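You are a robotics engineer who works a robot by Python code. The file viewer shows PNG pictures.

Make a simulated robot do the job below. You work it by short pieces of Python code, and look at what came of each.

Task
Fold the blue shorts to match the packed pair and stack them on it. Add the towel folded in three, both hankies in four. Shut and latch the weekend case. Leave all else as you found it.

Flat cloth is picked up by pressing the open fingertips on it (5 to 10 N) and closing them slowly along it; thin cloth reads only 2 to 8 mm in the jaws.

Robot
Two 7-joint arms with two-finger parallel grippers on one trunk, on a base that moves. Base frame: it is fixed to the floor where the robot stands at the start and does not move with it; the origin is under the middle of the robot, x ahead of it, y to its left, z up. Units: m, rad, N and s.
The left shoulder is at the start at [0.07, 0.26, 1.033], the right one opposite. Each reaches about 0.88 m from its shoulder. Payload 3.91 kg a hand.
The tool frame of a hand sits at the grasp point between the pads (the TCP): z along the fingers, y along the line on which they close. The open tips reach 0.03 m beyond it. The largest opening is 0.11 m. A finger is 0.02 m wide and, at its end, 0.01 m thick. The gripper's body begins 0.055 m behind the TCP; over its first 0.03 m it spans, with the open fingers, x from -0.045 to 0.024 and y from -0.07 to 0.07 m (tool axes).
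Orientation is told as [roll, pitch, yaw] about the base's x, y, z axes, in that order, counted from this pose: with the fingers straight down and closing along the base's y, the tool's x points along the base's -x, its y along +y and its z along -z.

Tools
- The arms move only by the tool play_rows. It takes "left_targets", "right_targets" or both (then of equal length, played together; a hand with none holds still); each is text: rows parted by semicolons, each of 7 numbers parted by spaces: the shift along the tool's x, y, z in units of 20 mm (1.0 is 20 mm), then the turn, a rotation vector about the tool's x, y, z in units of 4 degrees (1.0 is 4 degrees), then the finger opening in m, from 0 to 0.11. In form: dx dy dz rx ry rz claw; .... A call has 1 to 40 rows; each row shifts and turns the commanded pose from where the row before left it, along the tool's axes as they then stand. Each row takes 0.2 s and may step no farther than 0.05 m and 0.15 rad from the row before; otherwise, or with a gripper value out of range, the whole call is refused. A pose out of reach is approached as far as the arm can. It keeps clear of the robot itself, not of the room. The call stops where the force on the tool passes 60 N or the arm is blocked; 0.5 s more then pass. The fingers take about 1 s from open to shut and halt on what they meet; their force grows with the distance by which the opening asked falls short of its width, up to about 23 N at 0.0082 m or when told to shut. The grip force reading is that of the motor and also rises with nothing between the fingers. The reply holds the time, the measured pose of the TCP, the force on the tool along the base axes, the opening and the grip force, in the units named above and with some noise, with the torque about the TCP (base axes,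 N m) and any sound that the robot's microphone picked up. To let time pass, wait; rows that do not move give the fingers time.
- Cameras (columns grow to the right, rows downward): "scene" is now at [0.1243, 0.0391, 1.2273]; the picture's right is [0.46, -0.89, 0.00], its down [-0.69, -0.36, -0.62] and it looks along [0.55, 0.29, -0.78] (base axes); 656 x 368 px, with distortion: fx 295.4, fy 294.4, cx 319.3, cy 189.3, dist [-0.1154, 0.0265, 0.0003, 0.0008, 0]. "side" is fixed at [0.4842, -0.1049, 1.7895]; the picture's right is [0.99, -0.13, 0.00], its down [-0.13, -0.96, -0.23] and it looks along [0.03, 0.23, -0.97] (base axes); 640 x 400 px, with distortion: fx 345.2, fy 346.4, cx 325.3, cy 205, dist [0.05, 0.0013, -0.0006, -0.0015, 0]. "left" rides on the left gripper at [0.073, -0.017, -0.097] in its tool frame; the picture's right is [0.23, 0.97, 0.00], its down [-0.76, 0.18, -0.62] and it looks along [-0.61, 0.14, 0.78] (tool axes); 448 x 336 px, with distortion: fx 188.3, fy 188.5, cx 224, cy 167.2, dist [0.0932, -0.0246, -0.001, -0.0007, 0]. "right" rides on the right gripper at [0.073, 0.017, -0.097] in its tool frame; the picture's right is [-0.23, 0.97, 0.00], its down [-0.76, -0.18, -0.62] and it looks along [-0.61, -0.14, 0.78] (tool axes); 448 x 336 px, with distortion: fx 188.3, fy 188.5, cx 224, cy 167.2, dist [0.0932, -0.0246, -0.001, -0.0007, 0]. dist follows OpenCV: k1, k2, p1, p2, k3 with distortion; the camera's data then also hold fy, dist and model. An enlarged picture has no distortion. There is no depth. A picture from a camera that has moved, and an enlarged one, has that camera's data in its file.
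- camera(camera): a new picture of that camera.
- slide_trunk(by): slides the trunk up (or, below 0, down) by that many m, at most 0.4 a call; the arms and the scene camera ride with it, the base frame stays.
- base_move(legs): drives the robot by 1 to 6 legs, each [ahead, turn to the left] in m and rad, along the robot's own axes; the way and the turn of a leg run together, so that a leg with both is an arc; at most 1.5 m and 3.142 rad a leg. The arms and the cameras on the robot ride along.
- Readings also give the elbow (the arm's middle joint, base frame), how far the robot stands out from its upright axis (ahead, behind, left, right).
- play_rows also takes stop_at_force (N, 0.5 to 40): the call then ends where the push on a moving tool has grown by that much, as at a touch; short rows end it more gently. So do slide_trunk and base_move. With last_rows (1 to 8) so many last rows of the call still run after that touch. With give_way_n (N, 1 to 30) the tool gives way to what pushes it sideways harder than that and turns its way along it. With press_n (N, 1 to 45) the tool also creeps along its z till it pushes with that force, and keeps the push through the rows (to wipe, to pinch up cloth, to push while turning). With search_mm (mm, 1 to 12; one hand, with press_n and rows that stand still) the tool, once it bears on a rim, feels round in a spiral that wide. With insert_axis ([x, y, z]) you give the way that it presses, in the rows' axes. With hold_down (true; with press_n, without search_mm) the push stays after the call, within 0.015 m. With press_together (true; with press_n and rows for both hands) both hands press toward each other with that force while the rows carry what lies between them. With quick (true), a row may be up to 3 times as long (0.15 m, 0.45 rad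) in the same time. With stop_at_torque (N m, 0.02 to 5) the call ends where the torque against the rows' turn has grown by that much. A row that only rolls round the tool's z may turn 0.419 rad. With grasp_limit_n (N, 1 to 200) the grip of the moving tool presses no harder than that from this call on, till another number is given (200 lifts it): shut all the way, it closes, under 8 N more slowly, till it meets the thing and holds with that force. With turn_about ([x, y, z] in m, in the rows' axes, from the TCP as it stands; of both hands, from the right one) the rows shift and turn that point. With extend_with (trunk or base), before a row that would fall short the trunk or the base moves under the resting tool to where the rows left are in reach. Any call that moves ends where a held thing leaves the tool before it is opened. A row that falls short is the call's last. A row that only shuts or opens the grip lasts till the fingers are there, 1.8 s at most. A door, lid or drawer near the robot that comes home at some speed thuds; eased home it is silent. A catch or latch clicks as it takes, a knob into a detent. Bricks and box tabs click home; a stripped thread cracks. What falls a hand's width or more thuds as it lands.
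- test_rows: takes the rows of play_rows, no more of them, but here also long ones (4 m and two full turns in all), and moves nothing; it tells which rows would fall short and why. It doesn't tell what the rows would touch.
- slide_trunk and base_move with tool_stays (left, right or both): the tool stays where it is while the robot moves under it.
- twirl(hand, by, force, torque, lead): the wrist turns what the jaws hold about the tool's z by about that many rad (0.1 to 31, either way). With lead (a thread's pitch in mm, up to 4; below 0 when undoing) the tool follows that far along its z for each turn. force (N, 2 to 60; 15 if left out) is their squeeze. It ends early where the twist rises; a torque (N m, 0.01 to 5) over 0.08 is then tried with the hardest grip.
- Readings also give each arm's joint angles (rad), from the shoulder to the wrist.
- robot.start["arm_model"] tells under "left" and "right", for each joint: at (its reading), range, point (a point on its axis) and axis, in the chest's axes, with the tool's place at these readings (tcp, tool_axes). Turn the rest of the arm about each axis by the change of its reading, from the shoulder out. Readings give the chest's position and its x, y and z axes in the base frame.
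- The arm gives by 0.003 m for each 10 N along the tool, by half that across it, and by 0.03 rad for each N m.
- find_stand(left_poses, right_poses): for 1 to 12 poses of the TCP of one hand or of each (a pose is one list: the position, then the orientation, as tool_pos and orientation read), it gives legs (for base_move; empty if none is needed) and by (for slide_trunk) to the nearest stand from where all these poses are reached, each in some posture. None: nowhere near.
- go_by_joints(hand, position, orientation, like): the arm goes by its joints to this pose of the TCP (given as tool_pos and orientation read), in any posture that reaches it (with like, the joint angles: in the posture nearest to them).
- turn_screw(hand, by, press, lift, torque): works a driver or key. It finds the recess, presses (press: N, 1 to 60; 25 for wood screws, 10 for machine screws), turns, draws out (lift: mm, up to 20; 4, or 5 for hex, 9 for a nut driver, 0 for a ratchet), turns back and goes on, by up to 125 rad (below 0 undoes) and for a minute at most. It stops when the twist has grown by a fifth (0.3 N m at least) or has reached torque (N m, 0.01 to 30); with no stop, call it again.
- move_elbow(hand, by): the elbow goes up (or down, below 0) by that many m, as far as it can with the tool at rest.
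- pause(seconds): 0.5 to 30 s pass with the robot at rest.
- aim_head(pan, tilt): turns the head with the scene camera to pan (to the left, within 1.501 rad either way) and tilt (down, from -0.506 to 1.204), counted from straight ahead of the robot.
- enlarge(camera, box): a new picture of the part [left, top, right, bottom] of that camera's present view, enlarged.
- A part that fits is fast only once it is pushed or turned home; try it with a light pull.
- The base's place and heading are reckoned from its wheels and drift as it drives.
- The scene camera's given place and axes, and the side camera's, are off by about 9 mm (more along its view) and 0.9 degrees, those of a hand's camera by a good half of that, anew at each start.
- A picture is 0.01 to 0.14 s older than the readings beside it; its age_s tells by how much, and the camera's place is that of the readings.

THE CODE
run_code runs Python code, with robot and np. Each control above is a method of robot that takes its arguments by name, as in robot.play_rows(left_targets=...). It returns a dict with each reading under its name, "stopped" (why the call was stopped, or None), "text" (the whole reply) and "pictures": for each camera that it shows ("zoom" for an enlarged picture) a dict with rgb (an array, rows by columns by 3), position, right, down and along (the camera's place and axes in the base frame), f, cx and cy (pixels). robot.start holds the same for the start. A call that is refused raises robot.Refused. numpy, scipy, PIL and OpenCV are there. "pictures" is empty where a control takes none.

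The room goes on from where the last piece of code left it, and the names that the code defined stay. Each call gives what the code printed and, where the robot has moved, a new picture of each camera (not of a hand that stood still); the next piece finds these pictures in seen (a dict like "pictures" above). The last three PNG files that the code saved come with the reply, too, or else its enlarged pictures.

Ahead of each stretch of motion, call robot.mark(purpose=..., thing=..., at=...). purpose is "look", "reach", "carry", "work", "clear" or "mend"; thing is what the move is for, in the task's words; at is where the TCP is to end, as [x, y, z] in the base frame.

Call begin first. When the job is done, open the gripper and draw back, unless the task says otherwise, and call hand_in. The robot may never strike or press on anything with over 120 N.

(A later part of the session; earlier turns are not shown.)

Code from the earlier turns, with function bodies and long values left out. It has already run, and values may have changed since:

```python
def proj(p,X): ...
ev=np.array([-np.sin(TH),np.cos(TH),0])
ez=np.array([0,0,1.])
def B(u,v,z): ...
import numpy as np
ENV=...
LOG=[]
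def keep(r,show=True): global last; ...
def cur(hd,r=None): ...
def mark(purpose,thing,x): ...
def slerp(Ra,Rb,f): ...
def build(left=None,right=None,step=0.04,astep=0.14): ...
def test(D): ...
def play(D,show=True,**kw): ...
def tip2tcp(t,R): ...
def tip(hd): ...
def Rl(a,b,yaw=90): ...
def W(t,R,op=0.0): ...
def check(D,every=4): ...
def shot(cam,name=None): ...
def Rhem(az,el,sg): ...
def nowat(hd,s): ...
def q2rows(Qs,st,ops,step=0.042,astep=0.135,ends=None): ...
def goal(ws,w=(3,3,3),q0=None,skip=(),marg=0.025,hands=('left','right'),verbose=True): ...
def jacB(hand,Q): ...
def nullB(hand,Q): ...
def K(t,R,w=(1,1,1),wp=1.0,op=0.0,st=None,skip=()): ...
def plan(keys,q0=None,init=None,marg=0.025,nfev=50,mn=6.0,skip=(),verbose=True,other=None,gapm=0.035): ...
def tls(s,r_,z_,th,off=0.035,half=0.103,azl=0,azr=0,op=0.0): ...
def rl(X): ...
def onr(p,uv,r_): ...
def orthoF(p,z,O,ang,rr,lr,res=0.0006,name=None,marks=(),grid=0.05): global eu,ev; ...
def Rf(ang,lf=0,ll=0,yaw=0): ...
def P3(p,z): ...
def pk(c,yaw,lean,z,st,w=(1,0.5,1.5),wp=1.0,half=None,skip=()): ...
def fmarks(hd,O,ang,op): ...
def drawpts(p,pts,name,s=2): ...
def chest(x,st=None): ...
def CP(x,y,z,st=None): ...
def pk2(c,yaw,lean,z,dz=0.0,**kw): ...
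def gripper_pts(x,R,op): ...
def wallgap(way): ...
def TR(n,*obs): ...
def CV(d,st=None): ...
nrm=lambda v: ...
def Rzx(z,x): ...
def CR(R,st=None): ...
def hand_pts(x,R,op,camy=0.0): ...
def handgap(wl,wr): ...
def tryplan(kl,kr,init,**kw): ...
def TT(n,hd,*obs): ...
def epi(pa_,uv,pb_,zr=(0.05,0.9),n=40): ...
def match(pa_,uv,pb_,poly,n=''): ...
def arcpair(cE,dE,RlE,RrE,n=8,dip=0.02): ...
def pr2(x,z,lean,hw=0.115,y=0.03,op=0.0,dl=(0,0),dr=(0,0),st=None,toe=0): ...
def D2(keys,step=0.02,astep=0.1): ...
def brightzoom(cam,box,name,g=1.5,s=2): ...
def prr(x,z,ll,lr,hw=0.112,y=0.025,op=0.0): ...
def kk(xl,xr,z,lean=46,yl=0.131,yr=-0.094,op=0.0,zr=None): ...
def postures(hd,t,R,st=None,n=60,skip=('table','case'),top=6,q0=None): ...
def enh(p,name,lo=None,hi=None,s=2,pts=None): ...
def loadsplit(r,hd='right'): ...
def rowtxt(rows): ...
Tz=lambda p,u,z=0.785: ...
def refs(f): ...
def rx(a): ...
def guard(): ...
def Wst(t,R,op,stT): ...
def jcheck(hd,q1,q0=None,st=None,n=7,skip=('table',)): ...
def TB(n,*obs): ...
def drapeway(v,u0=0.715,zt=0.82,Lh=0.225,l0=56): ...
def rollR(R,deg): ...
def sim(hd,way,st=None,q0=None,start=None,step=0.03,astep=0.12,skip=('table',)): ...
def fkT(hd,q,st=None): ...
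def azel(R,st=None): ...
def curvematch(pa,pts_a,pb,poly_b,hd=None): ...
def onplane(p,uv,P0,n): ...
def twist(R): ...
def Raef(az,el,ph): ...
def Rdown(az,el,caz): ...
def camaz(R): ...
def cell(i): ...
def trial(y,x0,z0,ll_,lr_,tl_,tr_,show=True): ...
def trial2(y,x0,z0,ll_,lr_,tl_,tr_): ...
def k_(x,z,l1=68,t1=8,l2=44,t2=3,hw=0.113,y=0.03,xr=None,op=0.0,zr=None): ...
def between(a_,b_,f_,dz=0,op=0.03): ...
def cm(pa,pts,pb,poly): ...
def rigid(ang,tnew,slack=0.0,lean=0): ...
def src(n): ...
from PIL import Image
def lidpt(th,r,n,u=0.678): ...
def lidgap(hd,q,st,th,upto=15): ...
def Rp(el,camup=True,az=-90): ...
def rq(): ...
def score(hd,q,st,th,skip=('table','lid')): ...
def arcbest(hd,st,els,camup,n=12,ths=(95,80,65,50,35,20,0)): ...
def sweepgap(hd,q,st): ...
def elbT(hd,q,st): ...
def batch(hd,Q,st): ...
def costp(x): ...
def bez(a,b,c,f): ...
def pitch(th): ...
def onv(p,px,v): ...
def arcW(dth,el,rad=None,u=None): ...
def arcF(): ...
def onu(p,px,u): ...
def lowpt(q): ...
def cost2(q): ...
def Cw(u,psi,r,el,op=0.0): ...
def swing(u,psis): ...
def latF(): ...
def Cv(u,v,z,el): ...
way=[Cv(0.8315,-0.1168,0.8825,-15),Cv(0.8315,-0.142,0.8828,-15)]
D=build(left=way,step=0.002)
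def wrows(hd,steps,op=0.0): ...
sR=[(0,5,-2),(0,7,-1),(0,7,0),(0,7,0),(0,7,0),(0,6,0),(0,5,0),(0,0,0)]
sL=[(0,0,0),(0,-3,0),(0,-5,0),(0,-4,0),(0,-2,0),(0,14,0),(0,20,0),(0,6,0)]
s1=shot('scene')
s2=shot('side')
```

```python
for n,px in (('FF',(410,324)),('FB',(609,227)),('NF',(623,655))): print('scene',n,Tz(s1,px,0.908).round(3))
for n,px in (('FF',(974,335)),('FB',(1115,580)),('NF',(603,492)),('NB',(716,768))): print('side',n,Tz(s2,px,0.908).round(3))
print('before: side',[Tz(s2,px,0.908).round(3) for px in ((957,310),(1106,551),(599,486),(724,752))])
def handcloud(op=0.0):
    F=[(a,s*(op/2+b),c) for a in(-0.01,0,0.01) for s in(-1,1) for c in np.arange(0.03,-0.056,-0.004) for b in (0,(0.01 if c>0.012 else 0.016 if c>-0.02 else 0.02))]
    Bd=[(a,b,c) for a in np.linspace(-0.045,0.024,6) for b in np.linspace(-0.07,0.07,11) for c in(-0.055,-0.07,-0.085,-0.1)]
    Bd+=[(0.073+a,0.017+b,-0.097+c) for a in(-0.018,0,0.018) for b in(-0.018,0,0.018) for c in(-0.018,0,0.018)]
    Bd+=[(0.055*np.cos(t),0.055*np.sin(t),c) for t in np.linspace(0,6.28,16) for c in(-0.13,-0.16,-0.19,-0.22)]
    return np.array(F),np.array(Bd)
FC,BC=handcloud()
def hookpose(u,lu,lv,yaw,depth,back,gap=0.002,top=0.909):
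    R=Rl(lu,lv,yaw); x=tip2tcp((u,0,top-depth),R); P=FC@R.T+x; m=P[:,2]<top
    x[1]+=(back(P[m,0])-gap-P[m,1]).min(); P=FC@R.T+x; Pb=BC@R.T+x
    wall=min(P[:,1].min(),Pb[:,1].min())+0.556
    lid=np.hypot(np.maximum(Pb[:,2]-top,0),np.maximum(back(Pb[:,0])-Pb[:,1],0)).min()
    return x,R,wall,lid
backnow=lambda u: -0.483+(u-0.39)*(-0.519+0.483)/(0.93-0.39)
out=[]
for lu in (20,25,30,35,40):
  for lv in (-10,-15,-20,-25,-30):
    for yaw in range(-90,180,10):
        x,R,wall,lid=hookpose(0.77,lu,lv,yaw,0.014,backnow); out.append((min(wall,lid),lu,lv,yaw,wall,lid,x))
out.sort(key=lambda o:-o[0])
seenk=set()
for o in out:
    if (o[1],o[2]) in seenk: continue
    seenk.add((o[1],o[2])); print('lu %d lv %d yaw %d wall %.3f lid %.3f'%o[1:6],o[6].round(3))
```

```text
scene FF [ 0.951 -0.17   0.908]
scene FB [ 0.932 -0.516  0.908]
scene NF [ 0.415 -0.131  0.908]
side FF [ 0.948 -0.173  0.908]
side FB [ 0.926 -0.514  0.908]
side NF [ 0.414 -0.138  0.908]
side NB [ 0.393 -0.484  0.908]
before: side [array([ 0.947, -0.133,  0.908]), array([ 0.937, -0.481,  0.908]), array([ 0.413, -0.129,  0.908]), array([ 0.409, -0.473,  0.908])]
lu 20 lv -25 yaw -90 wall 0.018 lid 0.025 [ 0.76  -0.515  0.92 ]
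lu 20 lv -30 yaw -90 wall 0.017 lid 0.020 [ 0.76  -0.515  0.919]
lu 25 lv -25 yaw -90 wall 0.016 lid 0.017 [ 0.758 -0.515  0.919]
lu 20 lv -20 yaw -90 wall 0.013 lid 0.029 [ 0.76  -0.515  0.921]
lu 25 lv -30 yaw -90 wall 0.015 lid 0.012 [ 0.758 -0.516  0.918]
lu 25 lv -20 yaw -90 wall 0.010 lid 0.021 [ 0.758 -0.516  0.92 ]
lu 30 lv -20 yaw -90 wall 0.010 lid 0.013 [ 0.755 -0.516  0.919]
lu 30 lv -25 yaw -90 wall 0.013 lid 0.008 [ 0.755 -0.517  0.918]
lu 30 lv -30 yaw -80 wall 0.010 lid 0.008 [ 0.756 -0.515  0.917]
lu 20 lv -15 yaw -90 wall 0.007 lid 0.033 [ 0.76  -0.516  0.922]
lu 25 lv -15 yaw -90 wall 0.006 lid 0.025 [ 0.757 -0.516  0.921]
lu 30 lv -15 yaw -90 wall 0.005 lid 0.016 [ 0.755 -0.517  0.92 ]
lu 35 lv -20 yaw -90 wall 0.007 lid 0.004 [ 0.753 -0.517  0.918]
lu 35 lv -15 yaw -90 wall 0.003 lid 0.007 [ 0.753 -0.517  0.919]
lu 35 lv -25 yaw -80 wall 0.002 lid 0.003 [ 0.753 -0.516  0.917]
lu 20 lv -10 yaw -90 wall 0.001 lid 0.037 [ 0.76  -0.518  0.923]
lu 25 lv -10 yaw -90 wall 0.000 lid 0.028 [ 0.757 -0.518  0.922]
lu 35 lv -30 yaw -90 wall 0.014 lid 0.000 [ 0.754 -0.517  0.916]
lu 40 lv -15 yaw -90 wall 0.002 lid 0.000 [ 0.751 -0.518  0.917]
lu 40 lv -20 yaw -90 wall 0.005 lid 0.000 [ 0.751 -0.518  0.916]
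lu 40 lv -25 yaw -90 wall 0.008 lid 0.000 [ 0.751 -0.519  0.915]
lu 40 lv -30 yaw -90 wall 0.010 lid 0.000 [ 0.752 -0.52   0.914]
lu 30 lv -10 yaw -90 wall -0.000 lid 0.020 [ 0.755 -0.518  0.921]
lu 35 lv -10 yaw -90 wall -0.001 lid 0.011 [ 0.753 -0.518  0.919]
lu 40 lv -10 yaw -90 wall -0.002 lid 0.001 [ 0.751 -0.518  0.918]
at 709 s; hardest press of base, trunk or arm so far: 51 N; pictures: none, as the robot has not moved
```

```python
ENV['case']=([0.39,-0.51,0.77],[0.95,-0.135,0.908])
for u in (0.77,0.80):
  for lu,lv,yaw in ((25,-20,-90),(25,-25,-90),(28,-20,-90),(20,-20,-90),(25,-20,-100)):
    x,R,wall,lid=hookpose(u,lu,lv,yaw,0.016,backnow); print(u,lu,lv,yaw,'wall %.3f lid %.3f'%(wall,lid),R[:,0].round(2))
    postures('right',x+0.03*R[:,2],R,None,n=30,top=3)
```

```text
0.77 25 -20 -90 wall 0.010 lid 0.019 [ 0.07  0.94 -0.33]
   [ 1.17 -0.1  -1.26  0.44 -0.7  -0.61  2.54] wallR 0.016 self 0.117 cam 0.126
   [ 1.34 -0.21 -2.2   0.42 -0.71 -0.01 -2.95] wallR 0.016 self 0.114 cam 0.115
   [ 1.02 -0.08 -0.82  0.59 -0.47 -0.91  2.05] wallR 0.016 self 0.109 cam 0.119
0.77 25 -25 -90 wall 0.014 lid 0.015 [ 0.09  0.91 -0.41]
   [ 0.94 -0.1  -0.78  0.67 -0.22 -1.    1.82] wallR 0.021 self 0.100 cam 0.111
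   [ 1.33 -0.23 -2.2   0.42 -0.72 -0.11 -2.95] wallR 0.021 self 0.112 cam 0.118
   [ 1.08 -0.08 -1.08  0.57 -0.53 -0.84  2.3 ] wallR 0.021 self 0.113 cam 0.124
0.77 28 -20 -90 wall 0.009 lid 0.014 [ 0.08  0.94 -0.33]
   [ 0.93 -0.07 -0.71  0.71 -0.34 -0.95  1.87] wallR 0.014 self 0.103 cam 0.114
   [ 0.83 -0.18 -0.42  0.75  0.06 -1.01  1.29] wallR 0.014 self 0.082 cam 0.095
   [ 1.41 -0.17 -2.43  0.64 -0.56 -0.   -2.68] wallR 0.014 cam 0.115 self 0.122
0.77 20 -20 -90 wall 0.011 lid 0.027 [ 0.06  0.94 -0.34]
   [ 1.13 -0.19 -0.83  0.29 -0.48 -0.84  2.02] wallR 0.017 self 0.109 cam 0.119
   [ 1.05 -0.17 -0.67  0.43 -0.33 -0.97  1.8 ] wallR 0.017 self 0.105 cam 0.111
   [ 0.96 -0.25 -0.42  0.5   0.1  -1.04  1.26] wallR 0.017 self 0.092 cam 0.093
0.77 25 -20 -100 wall 0.007 lid 0.017 [ 0.23  0.94 -0.25]
   [ 1.16 -0.1  -1.19  0.44 -0.67 -0.65  2.64] wallR 0.013 self 0.117 cam 0.127
   [ 0.87 -0.21 -0.39  0.66  0.12 -1.02  1.39] wallR 0.013 self 0.085 cam 0.097
   [ 0.87 -0.29 -0.24  0.63  0.33 -0.98  1.1 ] wallR 0.013 self 0.080 cam 0.090
0.8 25 -20 -90 wall 0.008 lid 0.019 [ 0.07  0.94 -0.33]
0.8 25 -25 -90 wall 0.012 lid 0.015 [ 0.09  0.91 -0.41]
0.8 28 -20 -90 wall 0.007 lid 0.014 [ 0.08  0.94 -0.33]
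   [ 1.08 -0.32 -0.23  0.17  0.17 -0.7   1.13] wallR 0.012 self 0.100 cam 0.101
   [ 1.05 -0.25 -0.48  0.27 -0.05 -0.77  1.47] wallR 0.012 self 0.101 cam 0.107
0.8 20 -20 -90 wall 0.009 lid 0.027 [ 0.06  0.94 -0.34]
0.8 25 -20 -100 wall 0.005 lid 0.017 [ 0.23  0.94 -0.25]
at 709 s; hardest press of base, trunk or arm so far: 51 N; pictures: none, as the robot has not moved
```

```python
uH=0.757
xh,Rh,wall,lid=hookpose(uH,27,-22,-90,0.016,backnow); print(xh.round(4),wall,lid)
back2=lambda u: backnow(u)+0.022
xh2,Rh2,wall,lid=hookpose(uH,27,-12,-90,0.026,back2,gap=0.0); print(xh2.round(4),wall,lid)
tr=tip('right'); Rr=cur('right')[1]; th_=xh+0.03*Rh[:,2]
a_=tr+ez*0.04; b_=np.array([0.77,-0.33,1.02]); c_=th_+[0,0.012,0.075]
wr=[W(tr+ez*0.02,Rr,0.0),W(a_,Rr,0.0)]+[W(bez(a_,b_,c_,f_),slerp(Rr,Rh,f_),0.0) for f_ in np.linspace(0,1,17)[1:]]
for w_ in wr[::3]+[wr[-1]]:
    P=np.r_[FC,BC]@w_[1].T+w_[0]; print((w_[0]+0.03*w_[1][:,2]).round(3),'low %.3f  wall %.3f'%(P[:,2].min(),P[:,1].min()+0.556))
D=build(right=wr+[(xh,Rh,0.0),(xh2,Rh2,0.0)],step=0.045,astep=0.145); check(D,3)
```

```text
[ 0.7437 -0.5162  0.9176] 0.011685731759288887 0.014123134347919675
[ 0.7435 -0.4947  0.9091] 0.02487861092653021 0.011595472538904472
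[ 0.813 -0.175  0.938] low 0.930  wall 0.263
[ 0.803 -0.214  0.971] low 0.963  wall 0.246
[ 0.789 -0.275  0.985] low 0.976  wall 0.198
[ 0.777 -0.337  0.991] low 0.982  wall 0.146
[ 0.768 -0.402  0.989] low 0.980  wall 0.097
[ 0.761 -0.469  0.979] low 0.970  wall 0.053
[ 0.757 -0.515  0.968] low 0.960  wall 0.024
22 every row is in reach
r 0 [ 0.793 -0.183  0.958] e0.000 [ 0.8  -0.23 -0.92  1.05 -0.66 -0.7   0.72] elb [ 0.38 -0.33  1.09] case 0.035 self 0.068
r 3 [ 0.781 -0.219  0.992] e0.000 [ 0.76 -0.18 -0.82  1.23 -0.68 -0.88  0.9 ] elb [ 0.36 -0.34  1.08] self 0.068 case 0.069
r 6 [ 0.767 -0.276  1.006] e0.000 [ 0.7  -0.14 -0.73  1.36 -0.61 -1.05  1.07] elb [ 0.34 -0.35  1.06] self 0.065 cam 0.086
r 9 [ 0.756 -0.334  1.012] e0.000 [ 0.68 -0.11 -0.66  1.4  -0.49 -1.18  1.2 ] elb [ 0.33 -0.35  1.06] self 0.066 cam 0.085
r 12 [ 0.749 -0.395  1.011] e0.000 [ 0.7  -0.1  -0.61  1.36 -0.34 -1.27  1.32] elb [ 0.33 -0.36  1.06] self 0.072 cam 0.086
r 15 [ 0.745 -0.46   1.003] e0.000 [ 0.76 -0.09 -0.56  1.23 -0.19 -1.31  1.43] elb [ 0.34 -0.37  1.08] wallR 0.063 self 0.081
r 18 [ 0.744 -0.51   0.955] e0.000 [ 0.81 -0.09 -0.55  0.97 -0.08 -1.19  1.51] elb [ 0.36 -0.38  1.09] wallR 0.024 case 0.061
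r 21 [ 0.743 -0.495  0.909] e0.000 [ 0.8  -0.15 -0.36  0.82 -0.21 -1.09  1.5 ] elb [ 0.36 -0.37  1.09] case 0.017 wallR 0.028
gap 0.124
at 709 s; hardest press of base, trunk or arm so far: 51 N; pictures: scene, side
```

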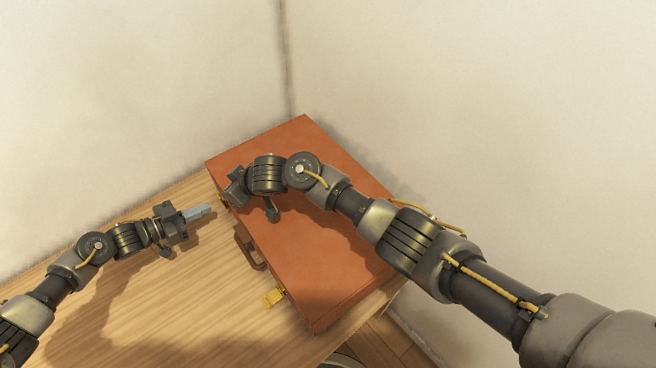

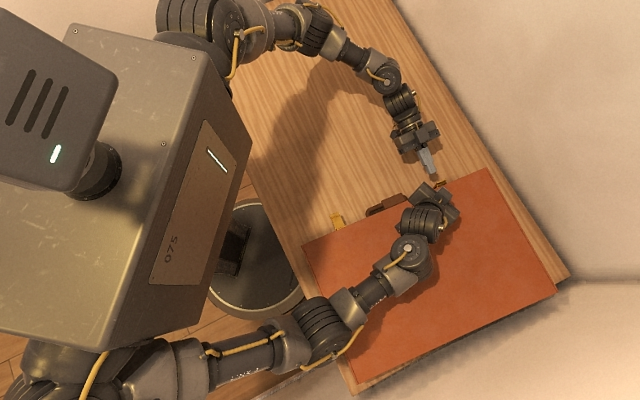

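```python
D=build(right=wr[:-1],step=0.045,astep=0.145)
mark('mend','weekend case',wr[-2][0]); r=play(D); print(tip('right'),wr[-2][0]+0.03*wr[-2][1][:,2])
c_=proj(shot('scene'),B(*tip('right')))
za=brightzoom('scene',(c_[0]-70,c_[1]-40,c_[0]+70,c_[1]+40),'a.png',1.1)
c_=proj(shot('side'),B(*tip('right'))); zb=brightzoom('side',(c_[0]-70,c_[1]-44,c_[0]+70,c_[1]+44),'b.png',1.15)
pr=shot('right'); Image.fromarray(pr['rgb']).resize((896,672),Image.LANCZOS).save('c.png')
```

```text
t 712.7 stopped: None stand [ 0.215  0.007 -0.692  1.334]
  l [ 0.8365 -0.0855  0.8772] lean [  0. -75.] yaw-90 open 0.0 grip 16.0 F [-0.5 -0.   0.4] q [ 0.22  0.79 -0.53  1.33 -0.48  0.48  0.52] case 0.086
  r [ 0.7454 -0.4837  0.9825] lean [ 29. -24.] yaw-77 open 0.0 grip 18.3 F [ 0.3 -0.1 -0.1] q [ 0.78 -0.1  -0.58  1.12 -0.09 -1.31  1.43] wallR 0.046
   > right joints allow a turn about the tool's z of: [1.571, -6.283]
   > hardest press of base, trunk or arm so far: 51 N
[ 0.759  -0.4944  0.958 ] [ 0.7587 -0.492   0.9741]
at 713 s; hardest press of base, trunk or arm so far: 51 N; pictures: scene, right, side, a.png, b.png, c.png
```

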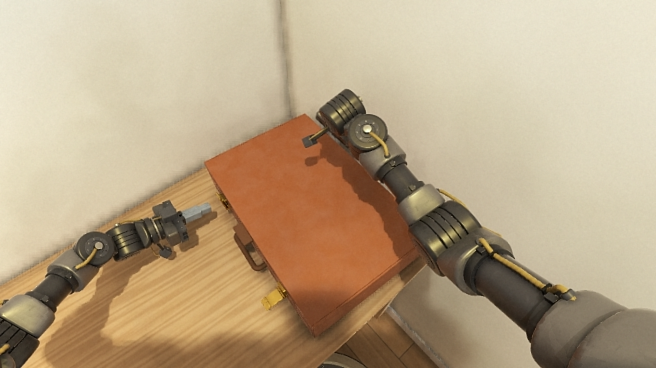

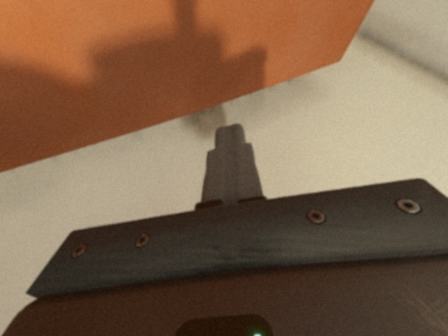

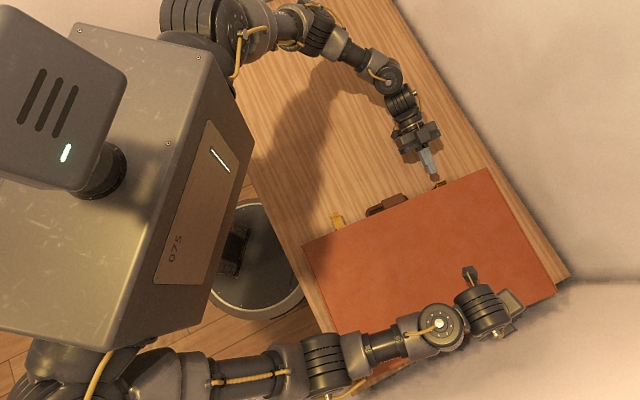

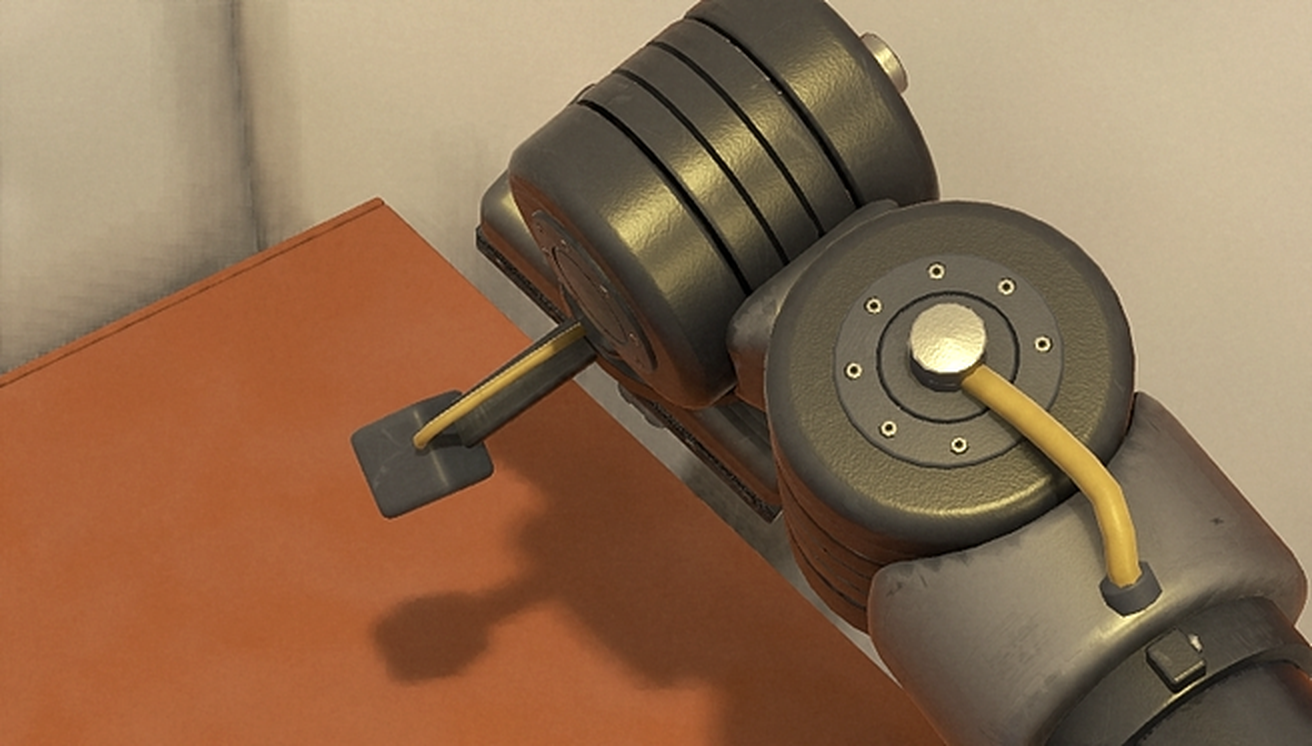

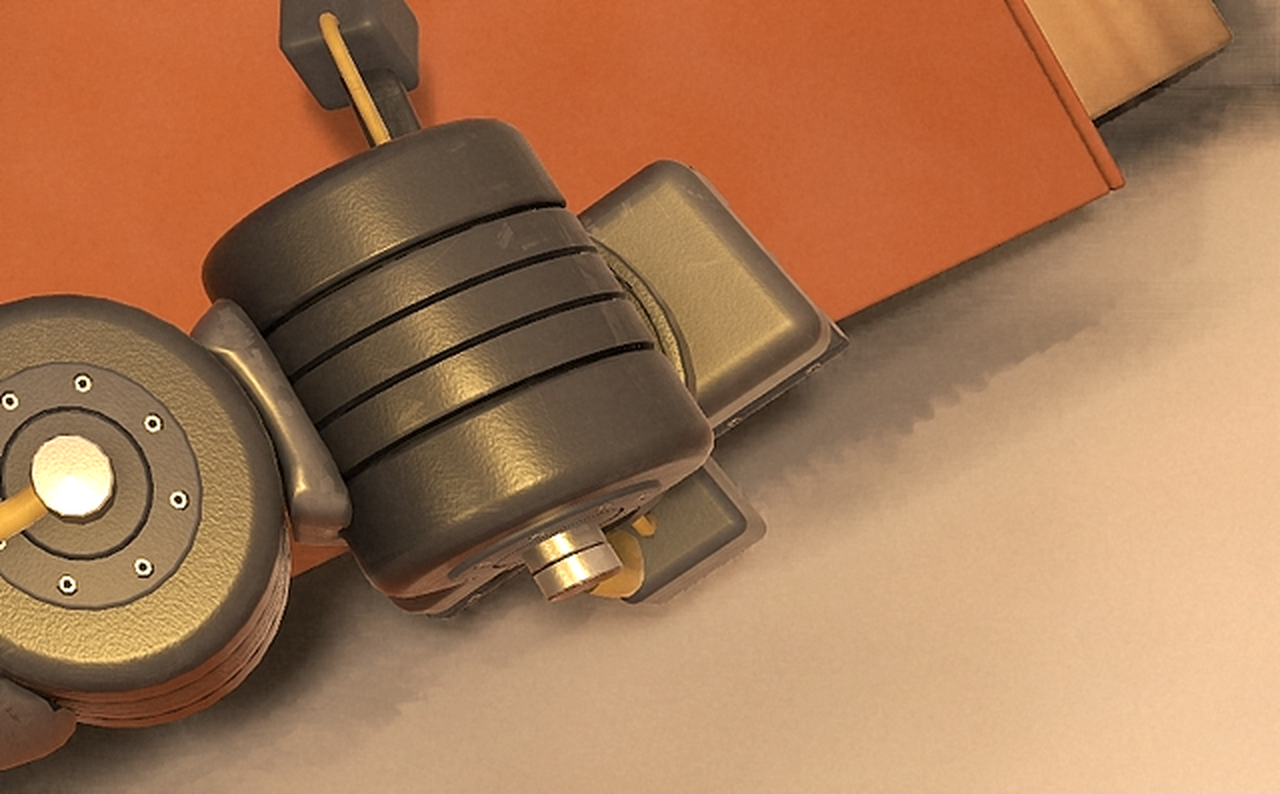

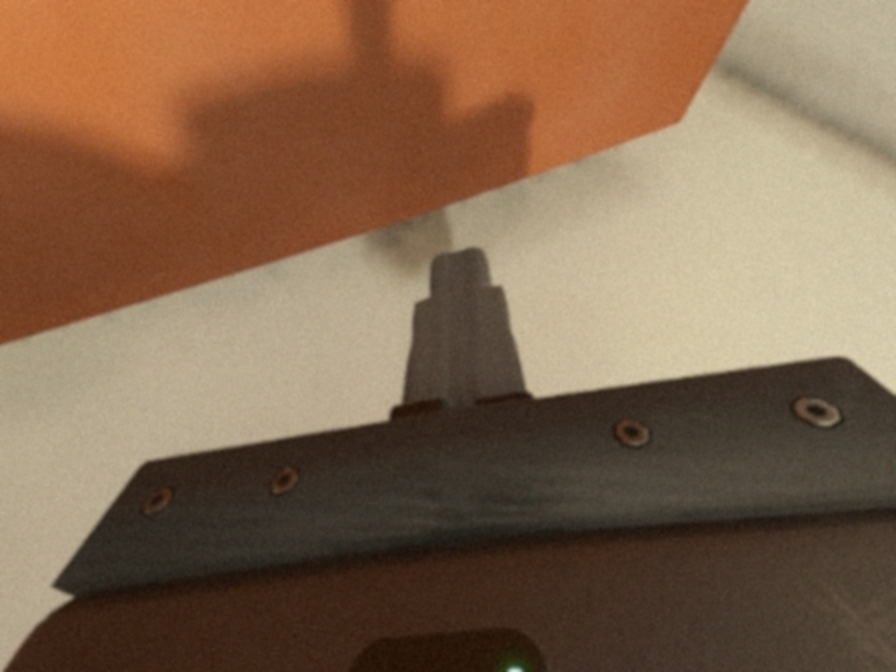

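```python
E=[Tz(pr,px,0.9095) for px in ((100,313),(400,222),(680,121))]
for e in E: print(e.round(4),'model %.4f'%backnow(e[0]))
off=float(np.mean([e[1]-backnow(e[0]) for e in E[:2]])); print('offset',off)
backnow2=lambda u: backnow(u)+off
xh,Rh,wall,lid=hookpose(uH,27,-22,-90,0.016,backnow2,gap=0.003); print(xh.round(4),wall,lid)
if abs(off)<0.007 and wall>0.005:
    wr=[(xh-Rh[:,2]*0.035+ev*-0.003,Rh,0.0),(xh,Rh,0.0)]
    D=build(right=wr,step=0.008,astep=0.06); tt=test(D); print(tt)
    if 'every row' in tt:
        mark('mend','weekend case',xh); r=play(D,stop_at_force=5); print(tip('right'),xh+0.03*Rh[:,2])
        pr=brightzoom('right',(130,50,330,200),'c.png',1.2)
```

```text
[ 0.6388 -0.4986  0.9095] model -0.4996
[ 0.755  -0.5082  0.9095] model -0.5073
[ 0.9357 -0.5195  0.9095] model -0.5194
offset 4.356687823278693e-05
[ 0.7437 -0.5172  0.9176] 0.0107292986375217 0.014123134347919675
every row is in reach
t 716.3 stopped: None stand [ 0.215  0.007 -0.692  1.334]
  l [ 0.8366 -0.0854  0.8771] lean [ -0. -75.] yaw-90 open 0.0 grip 16.0 F [-0.6  0.   0.4] q [ 0.22  0.79 -0.53  1.33 -0.48  0.48  0.52] case 0.086
  r [ 0.7434 -0.5174  0.9175] lean [ 28. -24.] yaw-84 open 0.0 grip 17.7 F [ 0.4 -0.4  0.1] q [ 0.8  -0.09 -0.57  0.88 -0.05 -1.09  1.5 ] wallR 0.017
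   > right joints allow a turn about the tool's z of: [1.222, -6.283]
   > hardest press of base, trunk or arm so far: 51 N
[ 0.7566 -0.5284  0.8929] [ 0.757 -0.528  0.893]
at 716 s; hardest press of base, trunk or arm so far: 51 N; pictures: scene, right, side, c.png
```

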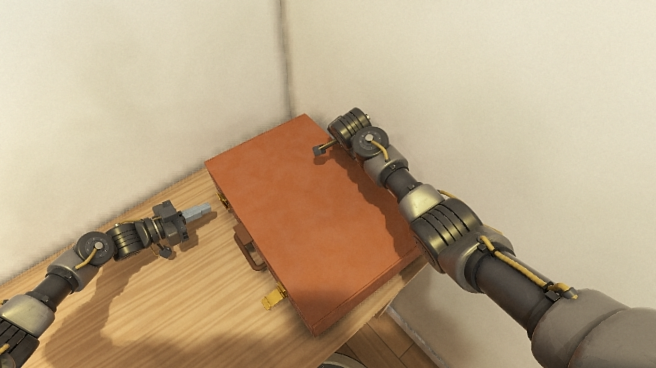

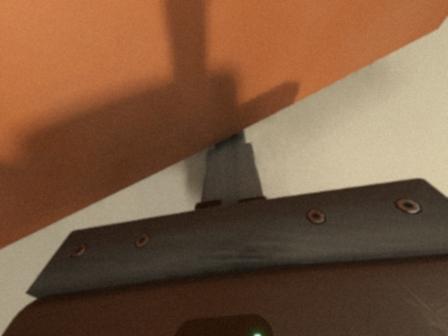

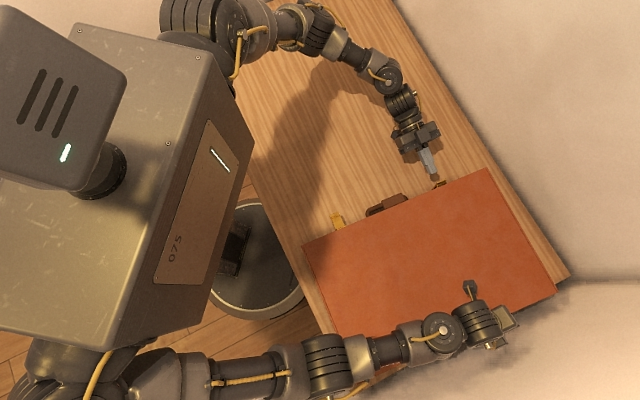

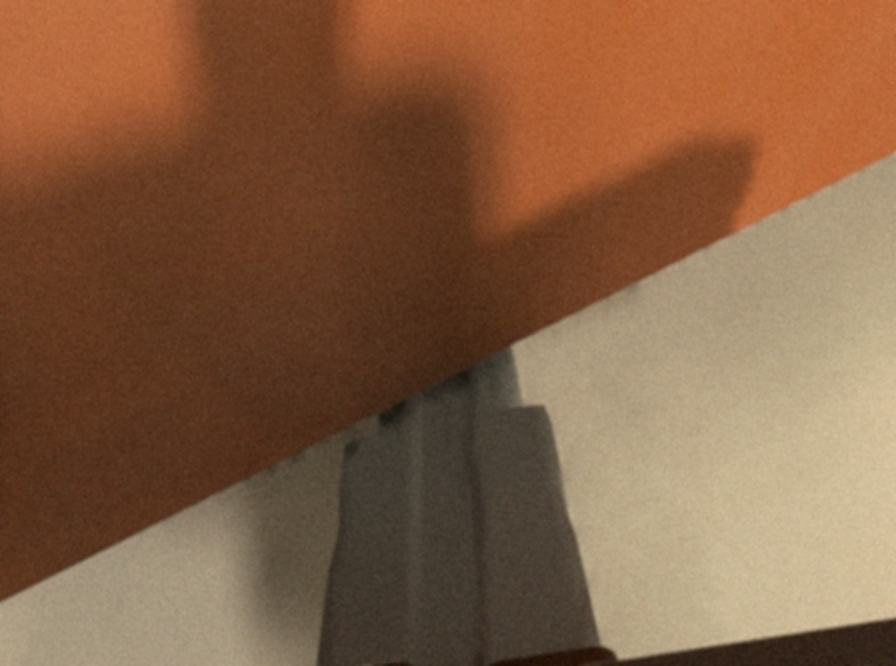

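```python
xh2,Rh2,wall,lid=hookpose(uH,27,-12,-90,0.025,lambda u: backnow(u)+0.024,gap=0.0); print(xh2.round(4),wall,lid)
x,R=cur('right')
wr=[(x+ev*0.008,R,0.0),(xh2,Rh2,0.0)]
D=build(right=wr,step=0.004,astep=0.04); tt=test(D); print(tt)
if 'every row' in tt:
    mark('mend','weekend case',xh2); r=play(D,stop_at_force=25); latF(); print(tip('right'))
    za=brightzoom('scene',(160,185,250,236),'a.png',1.1); zb=brightzoom('side',(395,145,465,189),'b.png',1.1); pr=brightzoom('right',(130,50,330,200),'c.png',1.2)
```

```text
[ 0.7435 -0.4924  0.9101] 0.027198402921654763 0.012595472538904473
every row is in reach
t 718.1 stopped: None stand [ 0.214  0.007 -0.692  1.334]
  l [ 0.8361 -0.0855  0.8773] lean [ -0. -75.] yaw-90 open 0.0 grip 16.5 F [-0.5 -0.   0.2] q [ 0.22  0.79 -0.53  1.33 -0.48  0.48  0.52] case 0.086
  r [ 0.7431 -0.495   0.9136] lean [ 28. -13.] yaw-87 open 0.0 grip 17.8 F [-0.8 -7.1  5.9] q [ 0.77 -0.15 -0.35  0.88 -0.2  -1.12  1.47] case 0.020
   > right joints allow a turn about the tool's z of: [1.047, -6.283]
   > hardest press of base, trunk or arm so far: 51 N
corner [ 0.8361 -0.117   0.8793] psi 88.6 r 0.0403 F [-0.5 -0.   0.2] right F [-0.8 -7.1  5.9]
[ 0.7567 -0.501   0.8876]
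at 718 s; hardest press of base, trunk or arm so far: 51 N; pictures: scene, right, side, a.png, b.png, c.png
```

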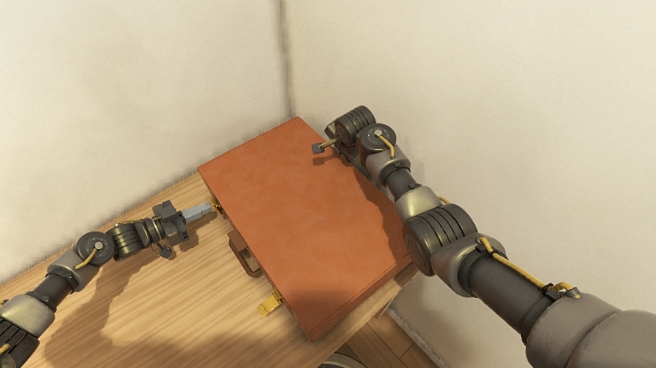

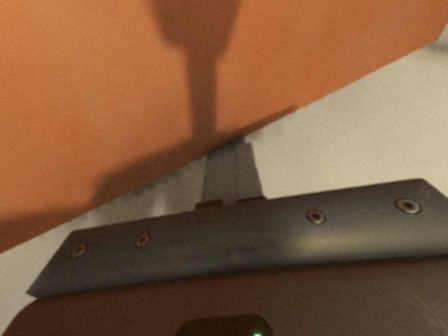

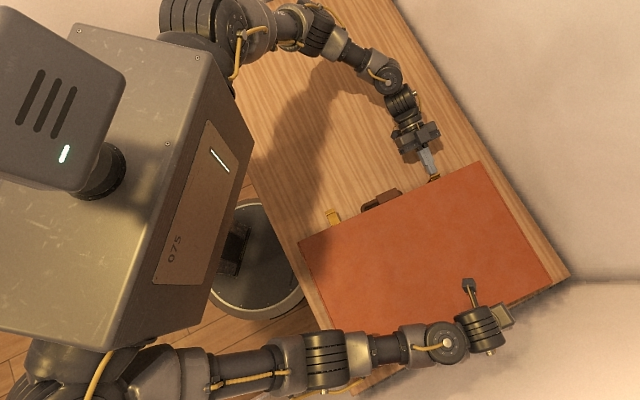

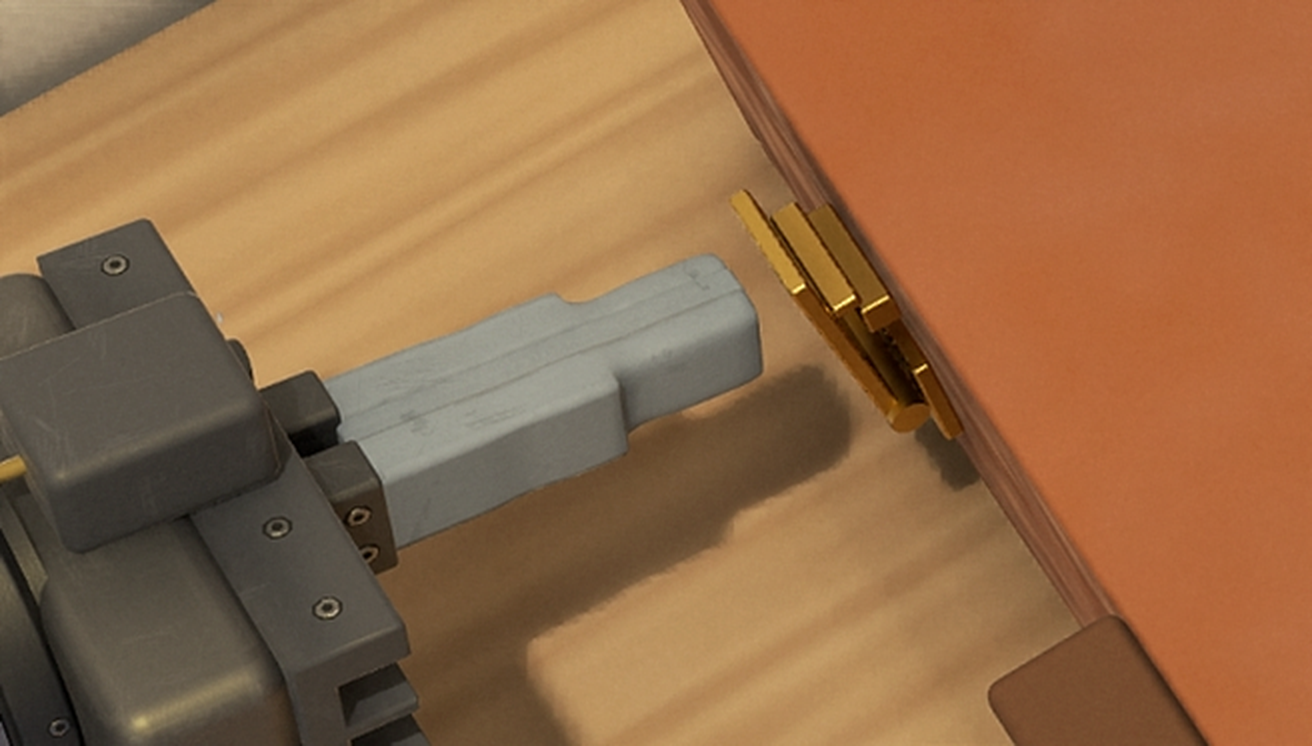

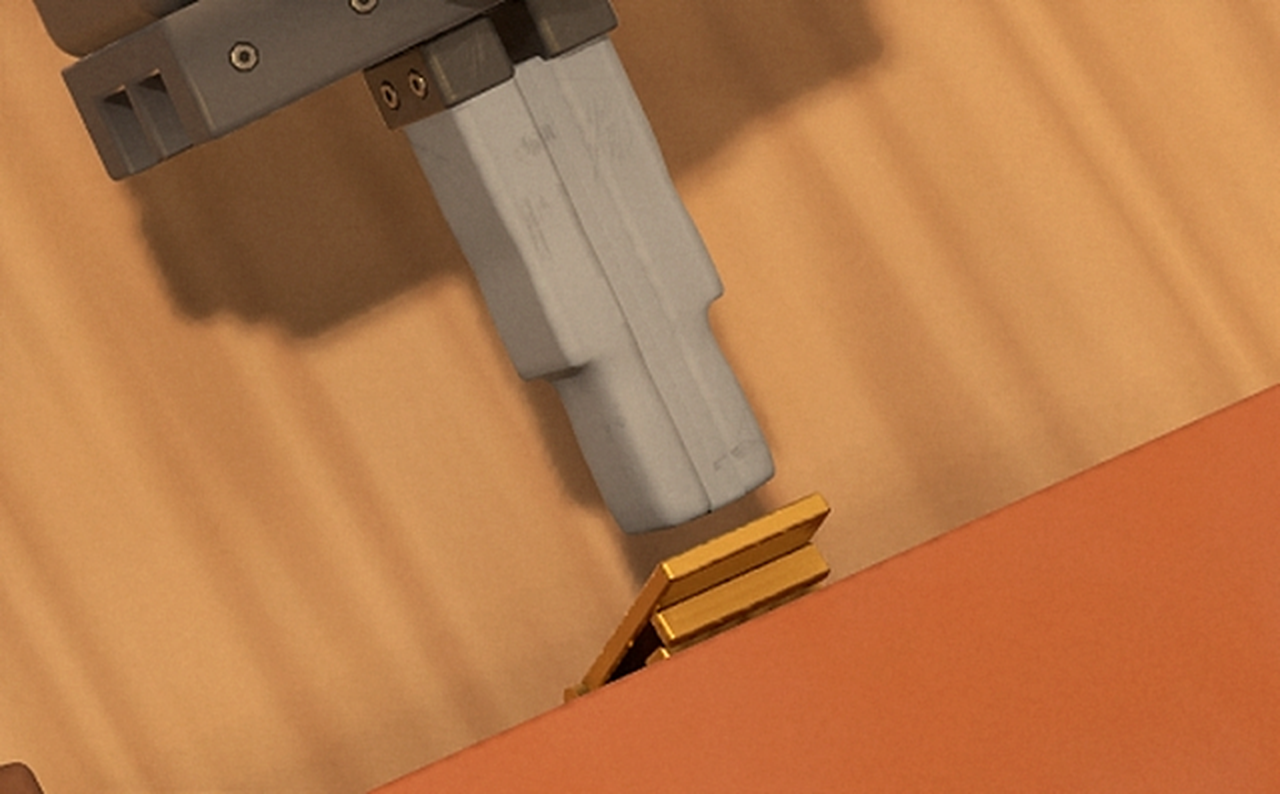

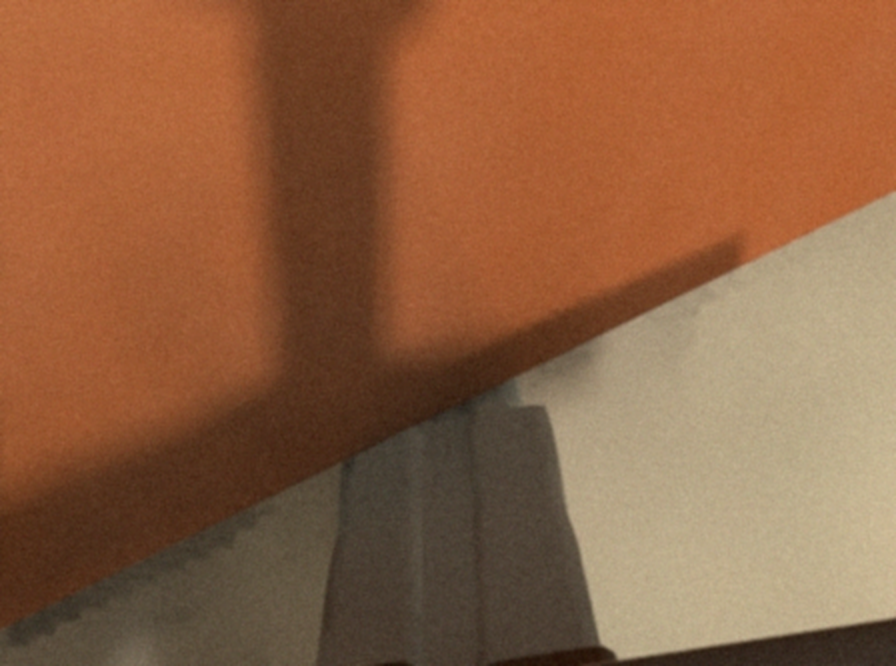

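```python
way=[Cv(0.833,-0.121,0.882,-15),Cv(0.833,-0.150,0.8825,-15)]
D=build(left=way,step=0.0025)
mark('work','weekend case latch',Cv(0.833,-0.134,0.8825,-15)[0]); r=play(D,stop_at_force=35); latF(); print(tip('right'))
za=brightzoom('scene',(165,183,255,234),'a.png',1.1); zb=brightzoom('side',(400,150,470,194),'b.png',1.1)
```

```text
t 721.5 stopped: None stand [ 0.214  0.009 -0.692  1.334]
  l [ 0.8364 -0.1033  0.881 ] lean [  2. -74.] yaw-89 open 0.0 grip 15.9 F [ 2.5 31.8  2.9] q [ 0.25  0.76 -0.54  1.34 -0.48  0.42  0.53] case 0.068
  r [ 0.7401 -0.501   0.9135] lean [ 28. -13.] yaw-87 open 0.0 grip 17.9 F [ -4.2 -23.9   3.1] q [ 0.78 -0.14 -0.34  0.87 -0.2  -1.12  1.46] case 0.020
   > left joints allow a turn about the tool's z of: [4.538, -3.142]
   > heard: click
   > hardest press of base, trunk or arm so far: 51 N
corner [ 0.8367 -0.1349  0.8826] psi 111.2 r 0.0468 F [ 2.5 31.8  2.9] right F [ -4.2 -23.9   3.1]
[ 0.7537 -0.5071  0.8875]
at 722 s; hardest press of base, trunk or arm so far: 51 N; pictures: scene, right, left, side, a.png, b.png
```

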